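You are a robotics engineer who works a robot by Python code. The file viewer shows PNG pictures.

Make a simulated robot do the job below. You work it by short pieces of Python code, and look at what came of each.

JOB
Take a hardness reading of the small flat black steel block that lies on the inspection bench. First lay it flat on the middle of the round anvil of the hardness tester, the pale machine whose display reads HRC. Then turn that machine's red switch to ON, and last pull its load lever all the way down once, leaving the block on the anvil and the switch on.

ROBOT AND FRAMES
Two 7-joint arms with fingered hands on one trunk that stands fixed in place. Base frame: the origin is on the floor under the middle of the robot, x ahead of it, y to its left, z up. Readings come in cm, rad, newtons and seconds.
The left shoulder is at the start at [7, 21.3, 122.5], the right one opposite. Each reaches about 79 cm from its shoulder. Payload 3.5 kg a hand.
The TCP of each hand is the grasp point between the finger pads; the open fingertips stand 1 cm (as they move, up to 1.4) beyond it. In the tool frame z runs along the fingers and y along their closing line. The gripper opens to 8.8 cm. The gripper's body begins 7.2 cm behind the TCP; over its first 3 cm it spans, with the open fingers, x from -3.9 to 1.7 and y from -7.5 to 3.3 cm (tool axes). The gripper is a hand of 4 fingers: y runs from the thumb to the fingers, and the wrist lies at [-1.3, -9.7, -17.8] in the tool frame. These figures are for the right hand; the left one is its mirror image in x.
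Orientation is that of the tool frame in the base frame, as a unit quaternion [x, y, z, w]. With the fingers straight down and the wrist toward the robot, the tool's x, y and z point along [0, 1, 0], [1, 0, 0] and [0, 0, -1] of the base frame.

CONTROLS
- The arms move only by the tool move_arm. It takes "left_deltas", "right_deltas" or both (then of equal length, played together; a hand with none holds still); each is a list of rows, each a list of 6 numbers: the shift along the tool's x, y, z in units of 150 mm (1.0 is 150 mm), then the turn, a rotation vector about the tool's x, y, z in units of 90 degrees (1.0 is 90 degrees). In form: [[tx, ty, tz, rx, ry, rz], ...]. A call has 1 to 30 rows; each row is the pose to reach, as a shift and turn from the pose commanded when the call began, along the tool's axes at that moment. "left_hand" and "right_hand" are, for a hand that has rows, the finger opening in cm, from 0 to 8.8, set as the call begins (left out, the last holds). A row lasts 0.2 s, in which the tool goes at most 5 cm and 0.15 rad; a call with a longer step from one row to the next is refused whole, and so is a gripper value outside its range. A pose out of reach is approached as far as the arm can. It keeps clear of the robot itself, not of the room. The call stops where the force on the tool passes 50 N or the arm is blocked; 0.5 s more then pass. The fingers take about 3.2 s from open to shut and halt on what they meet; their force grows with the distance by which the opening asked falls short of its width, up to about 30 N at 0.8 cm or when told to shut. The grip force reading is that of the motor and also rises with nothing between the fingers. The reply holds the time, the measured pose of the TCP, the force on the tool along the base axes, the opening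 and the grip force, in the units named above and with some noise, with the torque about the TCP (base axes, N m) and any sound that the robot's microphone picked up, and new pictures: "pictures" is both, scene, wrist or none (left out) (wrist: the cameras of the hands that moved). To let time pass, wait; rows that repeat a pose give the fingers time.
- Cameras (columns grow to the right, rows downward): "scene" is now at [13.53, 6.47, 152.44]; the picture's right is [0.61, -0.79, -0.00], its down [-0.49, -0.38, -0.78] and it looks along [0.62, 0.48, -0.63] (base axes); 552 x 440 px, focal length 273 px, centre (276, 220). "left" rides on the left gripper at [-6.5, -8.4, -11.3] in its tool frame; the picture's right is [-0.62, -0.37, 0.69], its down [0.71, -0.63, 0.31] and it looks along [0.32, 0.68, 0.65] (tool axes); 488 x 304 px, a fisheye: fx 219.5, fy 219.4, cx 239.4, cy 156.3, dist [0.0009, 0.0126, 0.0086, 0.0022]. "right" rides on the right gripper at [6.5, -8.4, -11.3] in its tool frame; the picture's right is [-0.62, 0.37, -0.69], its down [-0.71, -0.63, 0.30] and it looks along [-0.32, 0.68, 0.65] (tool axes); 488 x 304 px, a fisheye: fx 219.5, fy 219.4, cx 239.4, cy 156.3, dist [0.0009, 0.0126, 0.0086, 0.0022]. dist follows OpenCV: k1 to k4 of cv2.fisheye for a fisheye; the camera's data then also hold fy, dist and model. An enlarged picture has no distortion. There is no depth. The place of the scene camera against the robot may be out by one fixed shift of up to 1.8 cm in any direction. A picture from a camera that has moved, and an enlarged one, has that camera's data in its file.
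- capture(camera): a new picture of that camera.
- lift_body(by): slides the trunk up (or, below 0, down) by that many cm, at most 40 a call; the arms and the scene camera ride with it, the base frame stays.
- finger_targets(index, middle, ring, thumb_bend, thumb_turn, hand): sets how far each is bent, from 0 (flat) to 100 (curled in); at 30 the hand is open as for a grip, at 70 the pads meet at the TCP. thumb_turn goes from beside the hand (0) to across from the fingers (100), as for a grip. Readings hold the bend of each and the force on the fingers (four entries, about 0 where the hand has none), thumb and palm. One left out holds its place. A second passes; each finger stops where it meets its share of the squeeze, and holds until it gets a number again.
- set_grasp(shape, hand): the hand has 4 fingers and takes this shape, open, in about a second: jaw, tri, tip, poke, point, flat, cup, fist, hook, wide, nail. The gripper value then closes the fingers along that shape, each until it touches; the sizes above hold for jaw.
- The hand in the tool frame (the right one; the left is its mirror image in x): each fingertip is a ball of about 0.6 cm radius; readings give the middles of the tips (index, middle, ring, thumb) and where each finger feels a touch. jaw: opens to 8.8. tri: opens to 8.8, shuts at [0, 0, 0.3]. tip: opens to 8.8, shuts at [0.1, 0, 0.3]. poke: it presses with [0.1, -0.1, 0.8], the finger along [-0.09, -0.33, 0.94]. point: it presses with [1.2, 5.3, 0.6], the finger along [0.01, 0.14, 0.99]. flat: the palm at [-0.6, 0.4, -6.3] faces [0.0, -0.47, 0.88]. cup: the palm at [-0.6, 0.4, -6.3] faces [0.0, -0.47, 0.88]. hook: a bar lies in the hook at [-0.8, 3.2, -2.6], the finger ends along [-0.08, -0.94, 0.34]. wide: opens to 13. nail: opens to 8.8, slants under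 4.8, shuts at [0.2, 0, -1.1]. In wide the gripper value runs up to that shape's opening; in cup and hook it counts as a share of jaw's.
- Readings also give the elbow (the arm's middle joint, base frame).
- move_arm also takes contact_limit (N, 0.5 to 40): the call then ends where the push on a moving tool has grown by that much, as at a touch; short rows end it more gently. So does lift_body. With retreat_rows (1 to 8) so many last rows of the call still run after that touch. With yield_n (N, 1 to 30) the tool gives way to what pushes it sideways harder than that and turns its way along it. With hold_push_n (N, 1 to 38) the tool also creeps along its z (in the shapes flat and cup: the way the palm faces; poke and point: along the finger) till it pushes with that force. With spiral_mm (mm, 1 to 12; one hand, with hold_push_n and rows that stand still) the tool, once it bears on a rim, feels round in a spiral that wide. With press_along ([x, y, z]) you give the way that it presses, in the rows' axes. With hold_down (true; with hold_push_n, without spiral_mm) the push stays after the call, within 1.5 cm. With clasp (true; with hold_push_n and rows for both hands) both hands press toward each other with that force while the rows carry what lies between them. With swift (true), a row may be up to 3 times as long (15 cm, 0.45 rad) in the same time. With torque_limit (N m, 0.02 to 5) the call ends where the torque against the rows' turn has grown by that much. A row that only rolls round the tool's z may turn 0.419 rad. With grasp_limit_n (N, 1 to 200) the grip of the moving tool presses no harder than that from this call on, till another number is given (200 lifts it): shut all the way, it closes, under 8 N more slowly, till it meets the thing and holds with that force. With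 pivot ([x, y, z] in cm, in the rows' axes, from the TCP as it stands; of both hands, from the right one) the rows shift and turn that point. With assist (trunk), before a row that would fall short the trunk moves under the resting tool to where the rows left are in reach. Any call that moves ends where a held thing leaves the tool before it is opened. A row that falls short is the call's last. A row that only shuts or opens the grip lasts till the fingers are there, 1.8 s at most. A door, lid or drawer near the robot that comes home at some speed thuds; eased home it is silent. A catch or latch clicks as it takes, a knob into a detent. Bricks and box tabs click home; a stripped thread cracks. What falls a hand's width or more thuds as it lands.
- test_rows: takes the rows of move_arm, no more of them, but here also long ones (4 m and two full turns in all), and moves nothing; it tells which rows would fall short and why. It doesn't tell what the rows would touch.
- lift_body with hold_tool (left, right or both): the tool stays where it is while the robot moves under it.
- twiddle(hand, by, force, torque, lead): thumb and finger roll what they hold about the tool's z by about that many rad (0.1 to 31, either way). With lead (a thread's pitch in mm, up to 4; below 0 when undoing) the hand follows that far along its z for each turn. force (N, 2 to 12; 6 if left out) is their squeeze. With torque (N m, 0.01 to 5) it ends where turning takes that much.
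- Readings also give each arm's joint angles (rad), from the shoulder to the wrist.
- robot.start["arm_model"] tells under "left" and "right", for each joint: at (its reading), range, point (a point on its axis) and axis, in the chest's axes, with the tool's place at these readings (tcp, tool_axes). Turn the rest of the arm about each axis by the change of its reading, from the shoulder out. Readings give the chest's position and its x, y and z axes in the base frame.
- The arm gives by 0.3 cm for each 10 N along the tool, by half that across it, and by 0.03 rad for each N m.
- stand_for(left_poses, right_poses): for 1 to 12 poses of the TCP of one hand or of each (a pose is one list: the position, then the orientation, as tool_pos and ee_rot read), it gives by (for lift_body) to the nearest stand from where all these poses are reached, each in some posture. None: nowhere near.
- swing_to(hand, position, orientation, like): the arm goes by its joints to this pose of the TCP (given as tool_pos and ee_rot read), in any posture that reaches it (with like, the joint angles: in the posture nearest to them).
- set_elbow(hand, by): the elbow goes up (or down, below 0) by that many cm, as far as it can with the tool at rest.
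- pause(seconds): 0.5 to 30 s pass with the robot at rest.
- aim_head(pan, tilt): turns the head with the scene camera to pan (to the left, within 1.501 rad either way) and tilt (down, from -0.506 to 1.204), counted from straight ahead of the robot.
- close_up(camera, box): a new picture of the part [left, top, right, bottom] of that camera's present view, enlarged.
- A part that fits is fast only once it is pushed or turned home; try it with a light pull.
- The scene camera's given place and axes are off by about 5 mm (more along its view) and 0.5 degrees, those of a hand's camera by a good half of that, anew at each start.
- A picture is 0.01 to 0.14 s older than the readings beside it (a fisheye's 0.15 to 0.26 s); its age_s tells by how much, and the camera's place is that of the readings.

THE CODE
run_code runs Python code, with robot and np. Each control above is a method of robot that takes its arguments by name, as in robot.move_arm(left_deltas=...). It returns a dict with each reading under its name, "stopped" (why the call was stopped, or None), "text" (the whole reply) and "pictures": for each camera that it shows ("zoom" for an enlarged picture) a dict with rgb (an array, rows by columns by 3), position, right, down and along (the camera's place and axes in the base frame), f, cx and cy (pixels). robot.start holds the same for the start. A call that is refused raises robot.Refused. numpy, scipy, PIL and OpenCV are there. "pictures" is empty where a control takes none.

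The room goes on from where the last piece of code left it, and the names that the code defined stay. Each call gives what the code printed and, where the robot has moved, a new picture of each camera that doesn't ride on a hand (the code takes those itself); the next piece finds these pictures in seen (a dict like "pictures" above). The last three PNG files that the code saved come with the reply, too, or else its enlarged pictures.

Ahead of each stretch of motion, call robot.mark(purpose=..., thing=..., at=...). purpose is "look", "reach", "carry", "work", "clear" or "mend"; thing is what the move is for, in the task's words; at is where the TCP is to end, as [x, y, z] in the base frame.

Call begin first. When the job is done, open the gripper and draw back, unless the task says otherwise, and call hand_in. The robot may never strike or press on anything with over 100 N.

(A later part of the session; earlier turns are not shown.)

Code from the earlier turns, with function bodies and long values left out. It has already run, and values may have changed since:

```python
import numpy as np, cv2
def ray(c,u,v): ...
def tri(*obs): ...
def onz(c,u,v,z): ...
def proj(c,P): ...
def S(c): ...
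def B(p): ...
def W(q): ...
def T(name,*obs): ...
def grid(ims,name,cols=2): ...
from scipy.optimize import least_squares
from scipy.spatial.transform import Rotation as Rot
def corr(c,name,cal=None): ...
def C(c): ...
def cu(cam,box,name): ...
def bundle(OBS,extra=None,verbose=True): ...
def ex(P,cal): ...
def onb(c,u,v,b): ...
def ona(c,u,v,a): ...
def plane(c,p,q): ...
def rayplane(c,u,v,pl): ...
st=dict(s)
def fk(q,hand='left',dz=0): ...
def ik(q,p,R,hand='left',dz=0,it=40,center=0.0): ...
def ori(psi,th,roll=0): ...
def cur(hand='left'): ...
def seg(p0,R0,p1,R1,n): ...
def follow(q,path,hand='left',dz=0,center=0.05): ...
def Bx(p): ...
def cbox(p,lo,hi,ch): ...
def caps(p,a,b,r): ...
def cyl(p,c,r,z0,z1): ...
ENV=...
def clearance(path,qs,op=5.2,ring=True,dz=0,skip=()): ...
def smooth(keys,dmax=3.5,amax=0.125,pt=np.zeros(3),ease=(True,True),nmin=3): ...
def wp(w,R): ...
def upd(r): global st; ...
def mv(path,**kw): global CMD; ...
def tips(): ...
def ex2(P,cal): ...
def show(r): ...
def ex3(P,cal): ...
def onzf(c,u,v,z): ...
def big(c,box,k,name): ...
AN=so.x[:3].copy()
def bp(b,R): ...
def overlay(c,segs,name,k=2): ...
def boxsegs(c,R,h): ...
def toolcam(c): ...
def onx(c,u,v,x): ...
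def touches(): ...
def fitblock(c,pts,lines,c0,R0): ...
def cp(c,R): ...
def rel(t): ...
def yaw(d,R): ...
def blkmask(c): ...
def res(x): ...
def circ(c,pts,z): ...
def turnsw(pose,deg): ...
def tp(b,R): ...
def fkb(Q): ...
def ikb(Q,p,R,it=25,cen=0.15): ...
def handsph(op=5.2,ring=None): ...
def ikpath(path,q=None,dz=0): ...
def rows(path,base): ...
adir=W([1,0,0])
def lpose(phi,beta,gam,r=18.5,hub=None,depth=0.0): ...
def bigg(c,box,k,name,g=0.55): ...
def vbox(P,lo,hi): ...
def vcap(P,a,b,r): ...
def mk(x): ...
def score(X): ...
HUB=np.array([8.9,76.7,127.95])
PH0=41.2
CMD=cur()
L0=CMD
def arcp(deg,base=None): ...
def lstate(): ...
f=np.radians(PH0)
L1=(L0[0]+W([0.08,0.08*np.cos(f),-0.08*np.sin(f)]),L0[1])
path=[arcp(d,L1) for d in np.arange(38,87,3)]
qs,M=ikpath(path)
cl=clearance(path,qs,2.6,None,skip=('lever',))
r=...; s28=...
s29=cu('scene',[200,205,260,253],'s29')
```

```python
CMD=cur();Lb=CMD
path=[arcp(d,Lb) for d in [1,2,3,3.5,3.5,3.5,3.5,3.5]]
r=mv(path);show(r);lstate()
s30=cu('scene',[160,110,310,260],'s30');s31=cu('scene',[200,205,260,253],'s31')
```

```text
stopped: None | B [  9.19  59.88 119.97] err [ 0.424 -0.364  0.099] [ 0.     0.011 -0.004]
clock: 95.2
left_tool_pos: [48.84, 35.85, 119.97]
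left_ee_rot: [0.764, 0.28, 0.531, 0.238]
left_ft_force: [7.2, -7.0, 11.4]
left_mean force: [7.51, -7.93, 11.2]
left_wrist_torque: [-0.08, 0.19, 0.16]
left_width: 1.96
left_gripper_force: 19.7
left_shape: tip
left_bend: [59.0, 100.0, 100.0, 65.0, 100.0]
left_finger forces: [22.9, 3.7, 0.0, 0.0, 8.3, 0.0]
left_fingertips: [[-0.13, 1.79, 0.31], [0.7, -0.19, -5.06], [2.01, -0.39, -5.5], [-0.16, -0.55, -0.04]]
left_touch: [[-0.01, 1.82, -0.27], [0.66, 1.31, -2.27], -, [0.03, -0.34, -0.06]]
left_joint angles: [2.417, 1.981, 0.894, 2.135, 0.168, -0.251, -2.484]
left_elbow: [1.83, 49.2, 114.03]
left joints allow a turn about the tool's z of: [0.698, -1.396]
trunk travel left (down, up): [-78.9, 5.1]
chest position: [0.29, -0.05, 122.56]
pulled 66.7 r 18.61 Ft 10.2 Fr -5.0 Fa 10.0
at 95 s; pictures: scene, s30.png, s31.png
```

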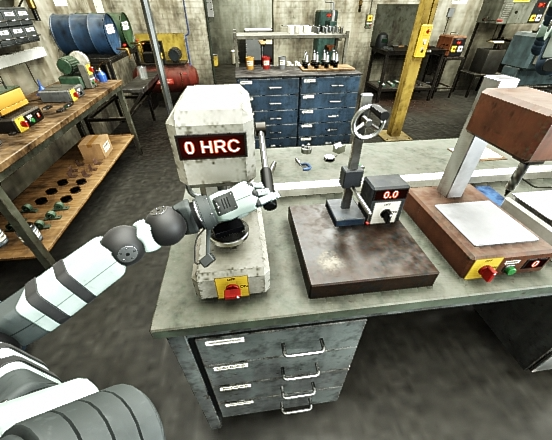

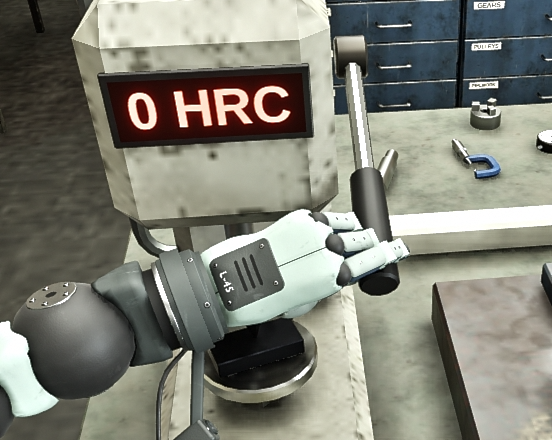

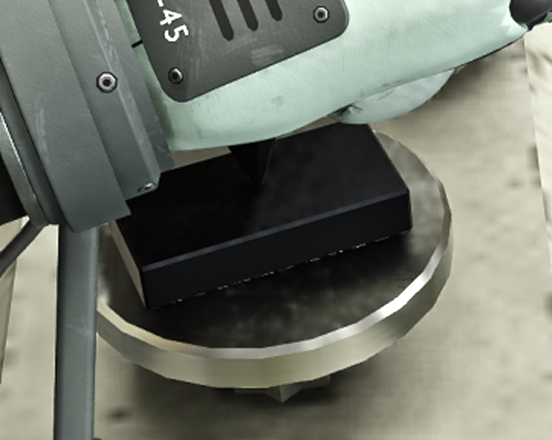

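```python
robot.mark(purpose='work',thing='load lever of the hardness tester',at=list(map(float,arcp(1.5)[0])))
L2=(L1[0]+W([0.05,0,0]),L1[1])
r=mv([arcp(d,L2) for d in [65,62,59,57]]);lstate();print(st['left_finger forces'],st['left_fingertips'],st.get('left_touch'),[l for l in r['text'].split('\n') if 'heard' in l])
p=Bx(cur()[0])-HUB;f=np.arctan2(p[2],-p[1]);Ft=Bx(st['left_ft_force'])@[0,np.sin(f),np.cos(f)]
if Ft>2.5 and not r['stopped']:
    r=mv([arcp(d,L2) for d in [54,49,43,37,31,25,19,14,9.5,6,3.5,2,1.2]]);show(r);lstate()
s32=cu('scene',[150,30,330,260],'s32')
```

```text
stopped: None | B [  9.47  58.67 122.66] err [ 0.478 -0.086 -0.254] [ 0.001  0.014 -0.   ]
pulled 57.7 r 18.79 Ft 7.0 Fr -3.8 Fa 9.3
[20.0, 4.3, 0.0, 0.1, 9.1, 0.0] [[0.0, 1.47, 0.26], [0.7, -0.19, -5.06], [2.01, -0.39, -5.5], [0.0, -0.65, 0.01]] [[0.11, 1.63, -0.17], [0.61, 1.11, -2.33], None, [0.07, -0.39, -0.19]] []
stopped: None | B [  9.72  62.11 139.59] err [ 0.726 -0.336 -0.371] [-0.002  0.01  -0.004]
clock: 99.6
left_tool_pos: [50.79, 37.05, 139.59]
left_ee_rot: [0.747, 0.543, 0.005, 0.383]
left_ft_force: [3.1, -5.7, 3.8]
left_wrist_torque: [0.04, -0.02, 0.04]
left_width: 1.76
left_gripper_force: 20.1
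left_shape: tip
left_bend: [66.0, 100.0, 100.0, 65.0, 100.0]
left_finger forces: [17.8, 2.9, 0.1, 0.0, 12.3, 0.0]
left_fingertips: [[-0.21, 1.25, 0.19], [0.7, -0.19, -5.06], [2.01, -0.39, -5.5], [-0.19, -0.74, 0.15]]
left_touch: [[-0.16, 1.32, -0.23], [0.68, 0.74, -2.4], -, [-0.13, -0.67, -0.42]]
left_joint angles: [2.597, 1.302, 1.346, 1.421, 0.984, -0.541, -1.131]
left_elbow: [13.04, 49.07, 130.9]
left joints allow a turn about the tool's z of: [1.396, -1.745]
trunk travel left (down, up): [-78.9, 5.1]
chest position: [0.31, -0.04, 122.65]
pulled 2.7 r 18.66 Ft 1.8 Fr 3.8 Fa 6.2
at 100 s; pictures: scene, s32.png
```

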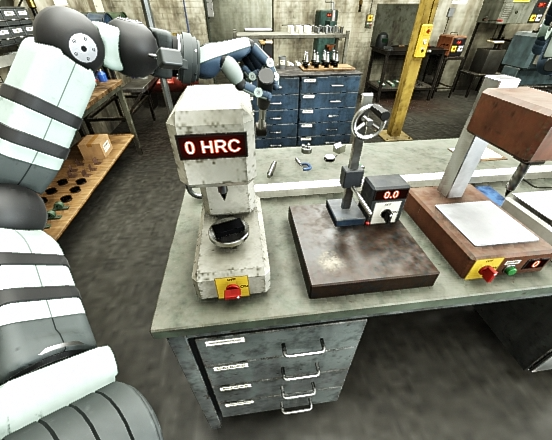

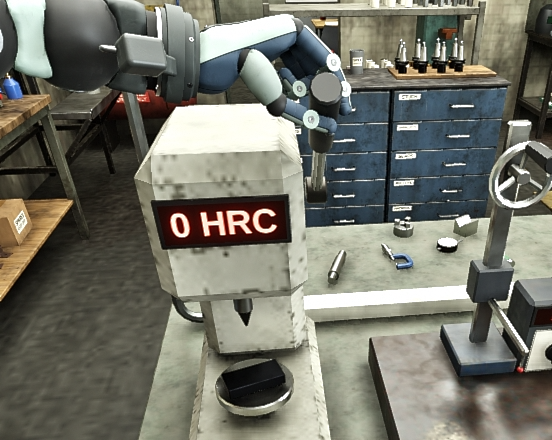

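```python
def lever_angle(c,u,v):
    so=least_squares(lambda x:proj(C(c),W([9.17,76.62-21.6*np.cos(x[0]),127.94+21.6*np.sin(x[0])]))-[u,v],[-0.3]);return np.degrees(so.x[0]),so.fun
print(lever_angle(s28,384,281),lever_angle(s30,379,284))
print('tip',onb(C(s29),266,183,70.8),onb(C(s31),256,187,70.8))
CMD=cur();p0,R0=CMD;z=R0[:,2]
k0=(p0-0.6*z,R0)
end=(W([-2,51,146]),R0)
path=[(p0-d*z,R0) for d in(0.1,0.25,0.4,0.6)]+smooth([k0,(p0-5*z,R0),end],dmax=2.5)
qs,M=ikpath(path);print(M.min(),clearance(path[5:],qs[5:],6,None))
print(robot.test_rows(left_deltas=rows(path,CMD))['text'])
```

```text
(np.float64(-19.13042383708292), array([-1.013, -0.047])) (np.float64(-20.01390739021051), array([-0.819, -0.031]))
tip [ -0.7   70.8  105.08] [ -0.73  70.8  104.98]
-0.14262099473285428 {'bench': (40.87, 0, 'fore'), 'base': (35.76, 0, 'fore'), 'head': (4.05, 0, 'h0'), 'column': (29.18, 0, 'h17'), 'anvil': (35.76, 0, 'h0'), 'indenter': (20.79, 0, 'h0'), 'switch': (41.4, 0, 'fore'), 'lever': (1.57, 0, 'h0'), 'plate': (47.74, 0, 'h0'), 'gauge': (23.05, 0, 'h4'), 'block': (35.04, 0, 'h0'), 'rhand': (25.17, 8, 'h5')}
left hand would fall short: row 12, 13, 14 (row 12: joint 1, 5 at its end (1 is at the shoulder); short by 1.6 cm and 0.0 rad; another posture of the arm reaches the last pose; with assist the robot looks for a place from which the rows are in reach)
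left fingertips at the last pose, as now bent (base frame): [[35.5, 37.5, 146.4], [32.5, 41.3, 148.9], [32.7, 42.8, 148.6], [33.9, 37.8, 145.4]]
at 100 s; pictures: scene
```

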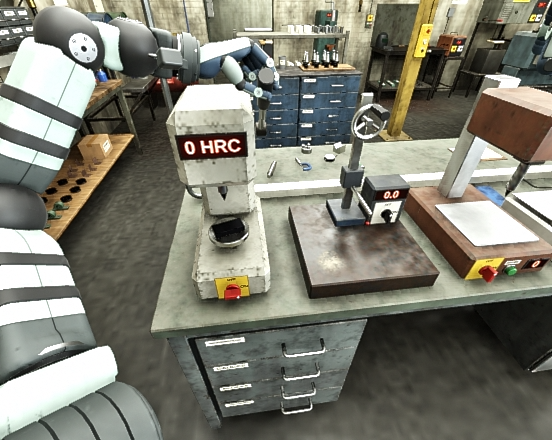

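```python
ok=None
for e_,yw in [([0,53,146],20),([0,53,146],-20),([0,55,146],20),([1,56,146],0),([-1,59,148],0),([2,60,147],0)]:
    end=(W(e_),yaw(yw,R0))
    path=[(p0-d*z,R0) for d in(0.1,0.25,0.4,0.6)]+smooth([k0,(p0-5*z,R0),end],dmax=2.5)
    qs,M=ikpath(path);t=robot.test_rows(left_deltas=rows(path,CMD))['text'];cl=clearance(path[5:],qs[5:],7,None)
    print(e_,yw,M.min(),t[:40],cl['head'],cl['lever'])
    if t.startswith('every') and M.min()>0 and cl['head'][0]>2:ok=path;break
if ok:
    robot.mark(purpose='clear',thing='load lever of the hardness tester',at=list(map(float,end[0])))
    r=mv(ok,left_hand=8.0);show(r)
    f1=cu('scene',[170,180,300,320],'f1');f2=cu('scene',[140,20,340,200],'f2')
```

```text
[0, 53, 146] 20 -0.06903637894296377 left hand would fall short: row 12, 13 ( (3.98, 0, 'h0') (2.02, 0, 'h0')
[0, 53, 146] -20 -0.12794053215892665 left hand would fall short: row 12, 13 ( (3.97, 0, 'h0') (2.03, 0, 'h0')
[0, 55, 146] 20 -0.08403239981084853 left hand would fall short: row 11, 12 ( (4.02, 0, 'h0') (2.06, 0, 'h0')
[1, 56, 146] 0 0.005770676402452102 every row is in reach
left fingertips at (3.91, 0, 'h0') (2.0, 0, 'h0')
stopped: None | B [  0.55  56.4  145.82] err [-0.448  0.399 -0.18 ] [-0.002  0.003  0.006]
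clock: 102.5
left_tool_pos: [40.27, 39.49, 145.82]
left_ee_rot: [0.746, 0.546, 0.005, 0.382]
left_ft_force: [-0.7, 0.4, 0.0]
left_wrist_torque: [-0.02, 0.02, 0.0]
left_width: 7.97
left_gripper_force: 0.1
left_shape: tip
left_bend: [33.0, 93.0, 95.0, 33.0, 98.0]
left_finger forces: [0.0, 0.0, 0.1, 0.0, 0.0, 0.1]
left_fingertips: [[0.01, 4.58, 0.29], [0.68, -0.44, -3.89], [2.04, -0.53, -4.77], [0.07, -4.67, 0.17]]
left_joint angles: [2.969, 1.276, 1.339, 1.316, 1.403, -0.606, -1.223]
left_elbow: [9.47, 48.77, 133.46]
left joints allow a turn about the tool's z of: [0.698, -0.175]
trunk travel left (down, up): [-78.9, 5.1]
chest position: [0.22, 0.24, 122.56]
at 102 s; pictures: scene, f1.png, f2.png
```

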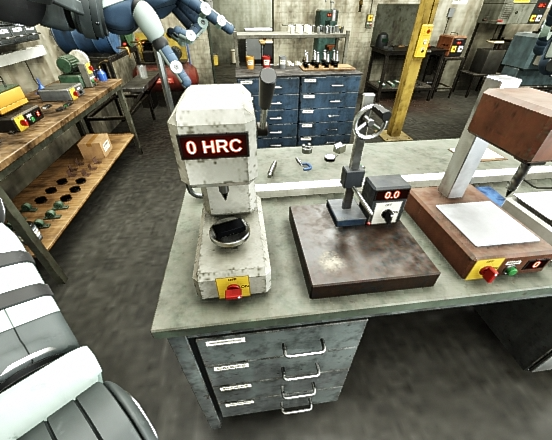

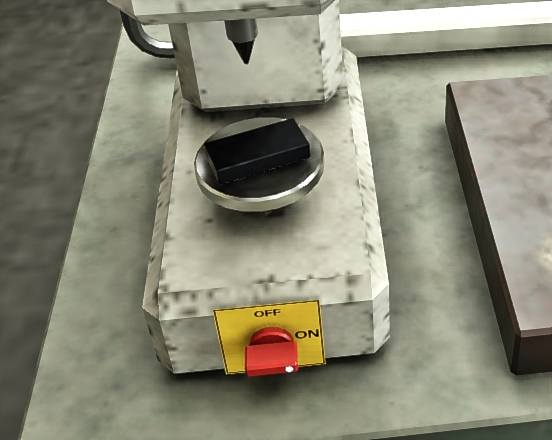

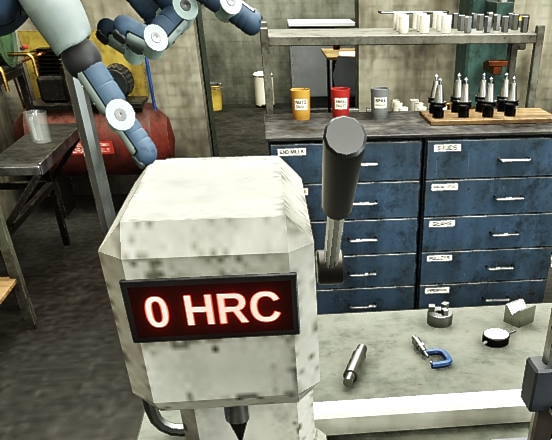

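Request:
hand_in()

```text
Handed in.
```

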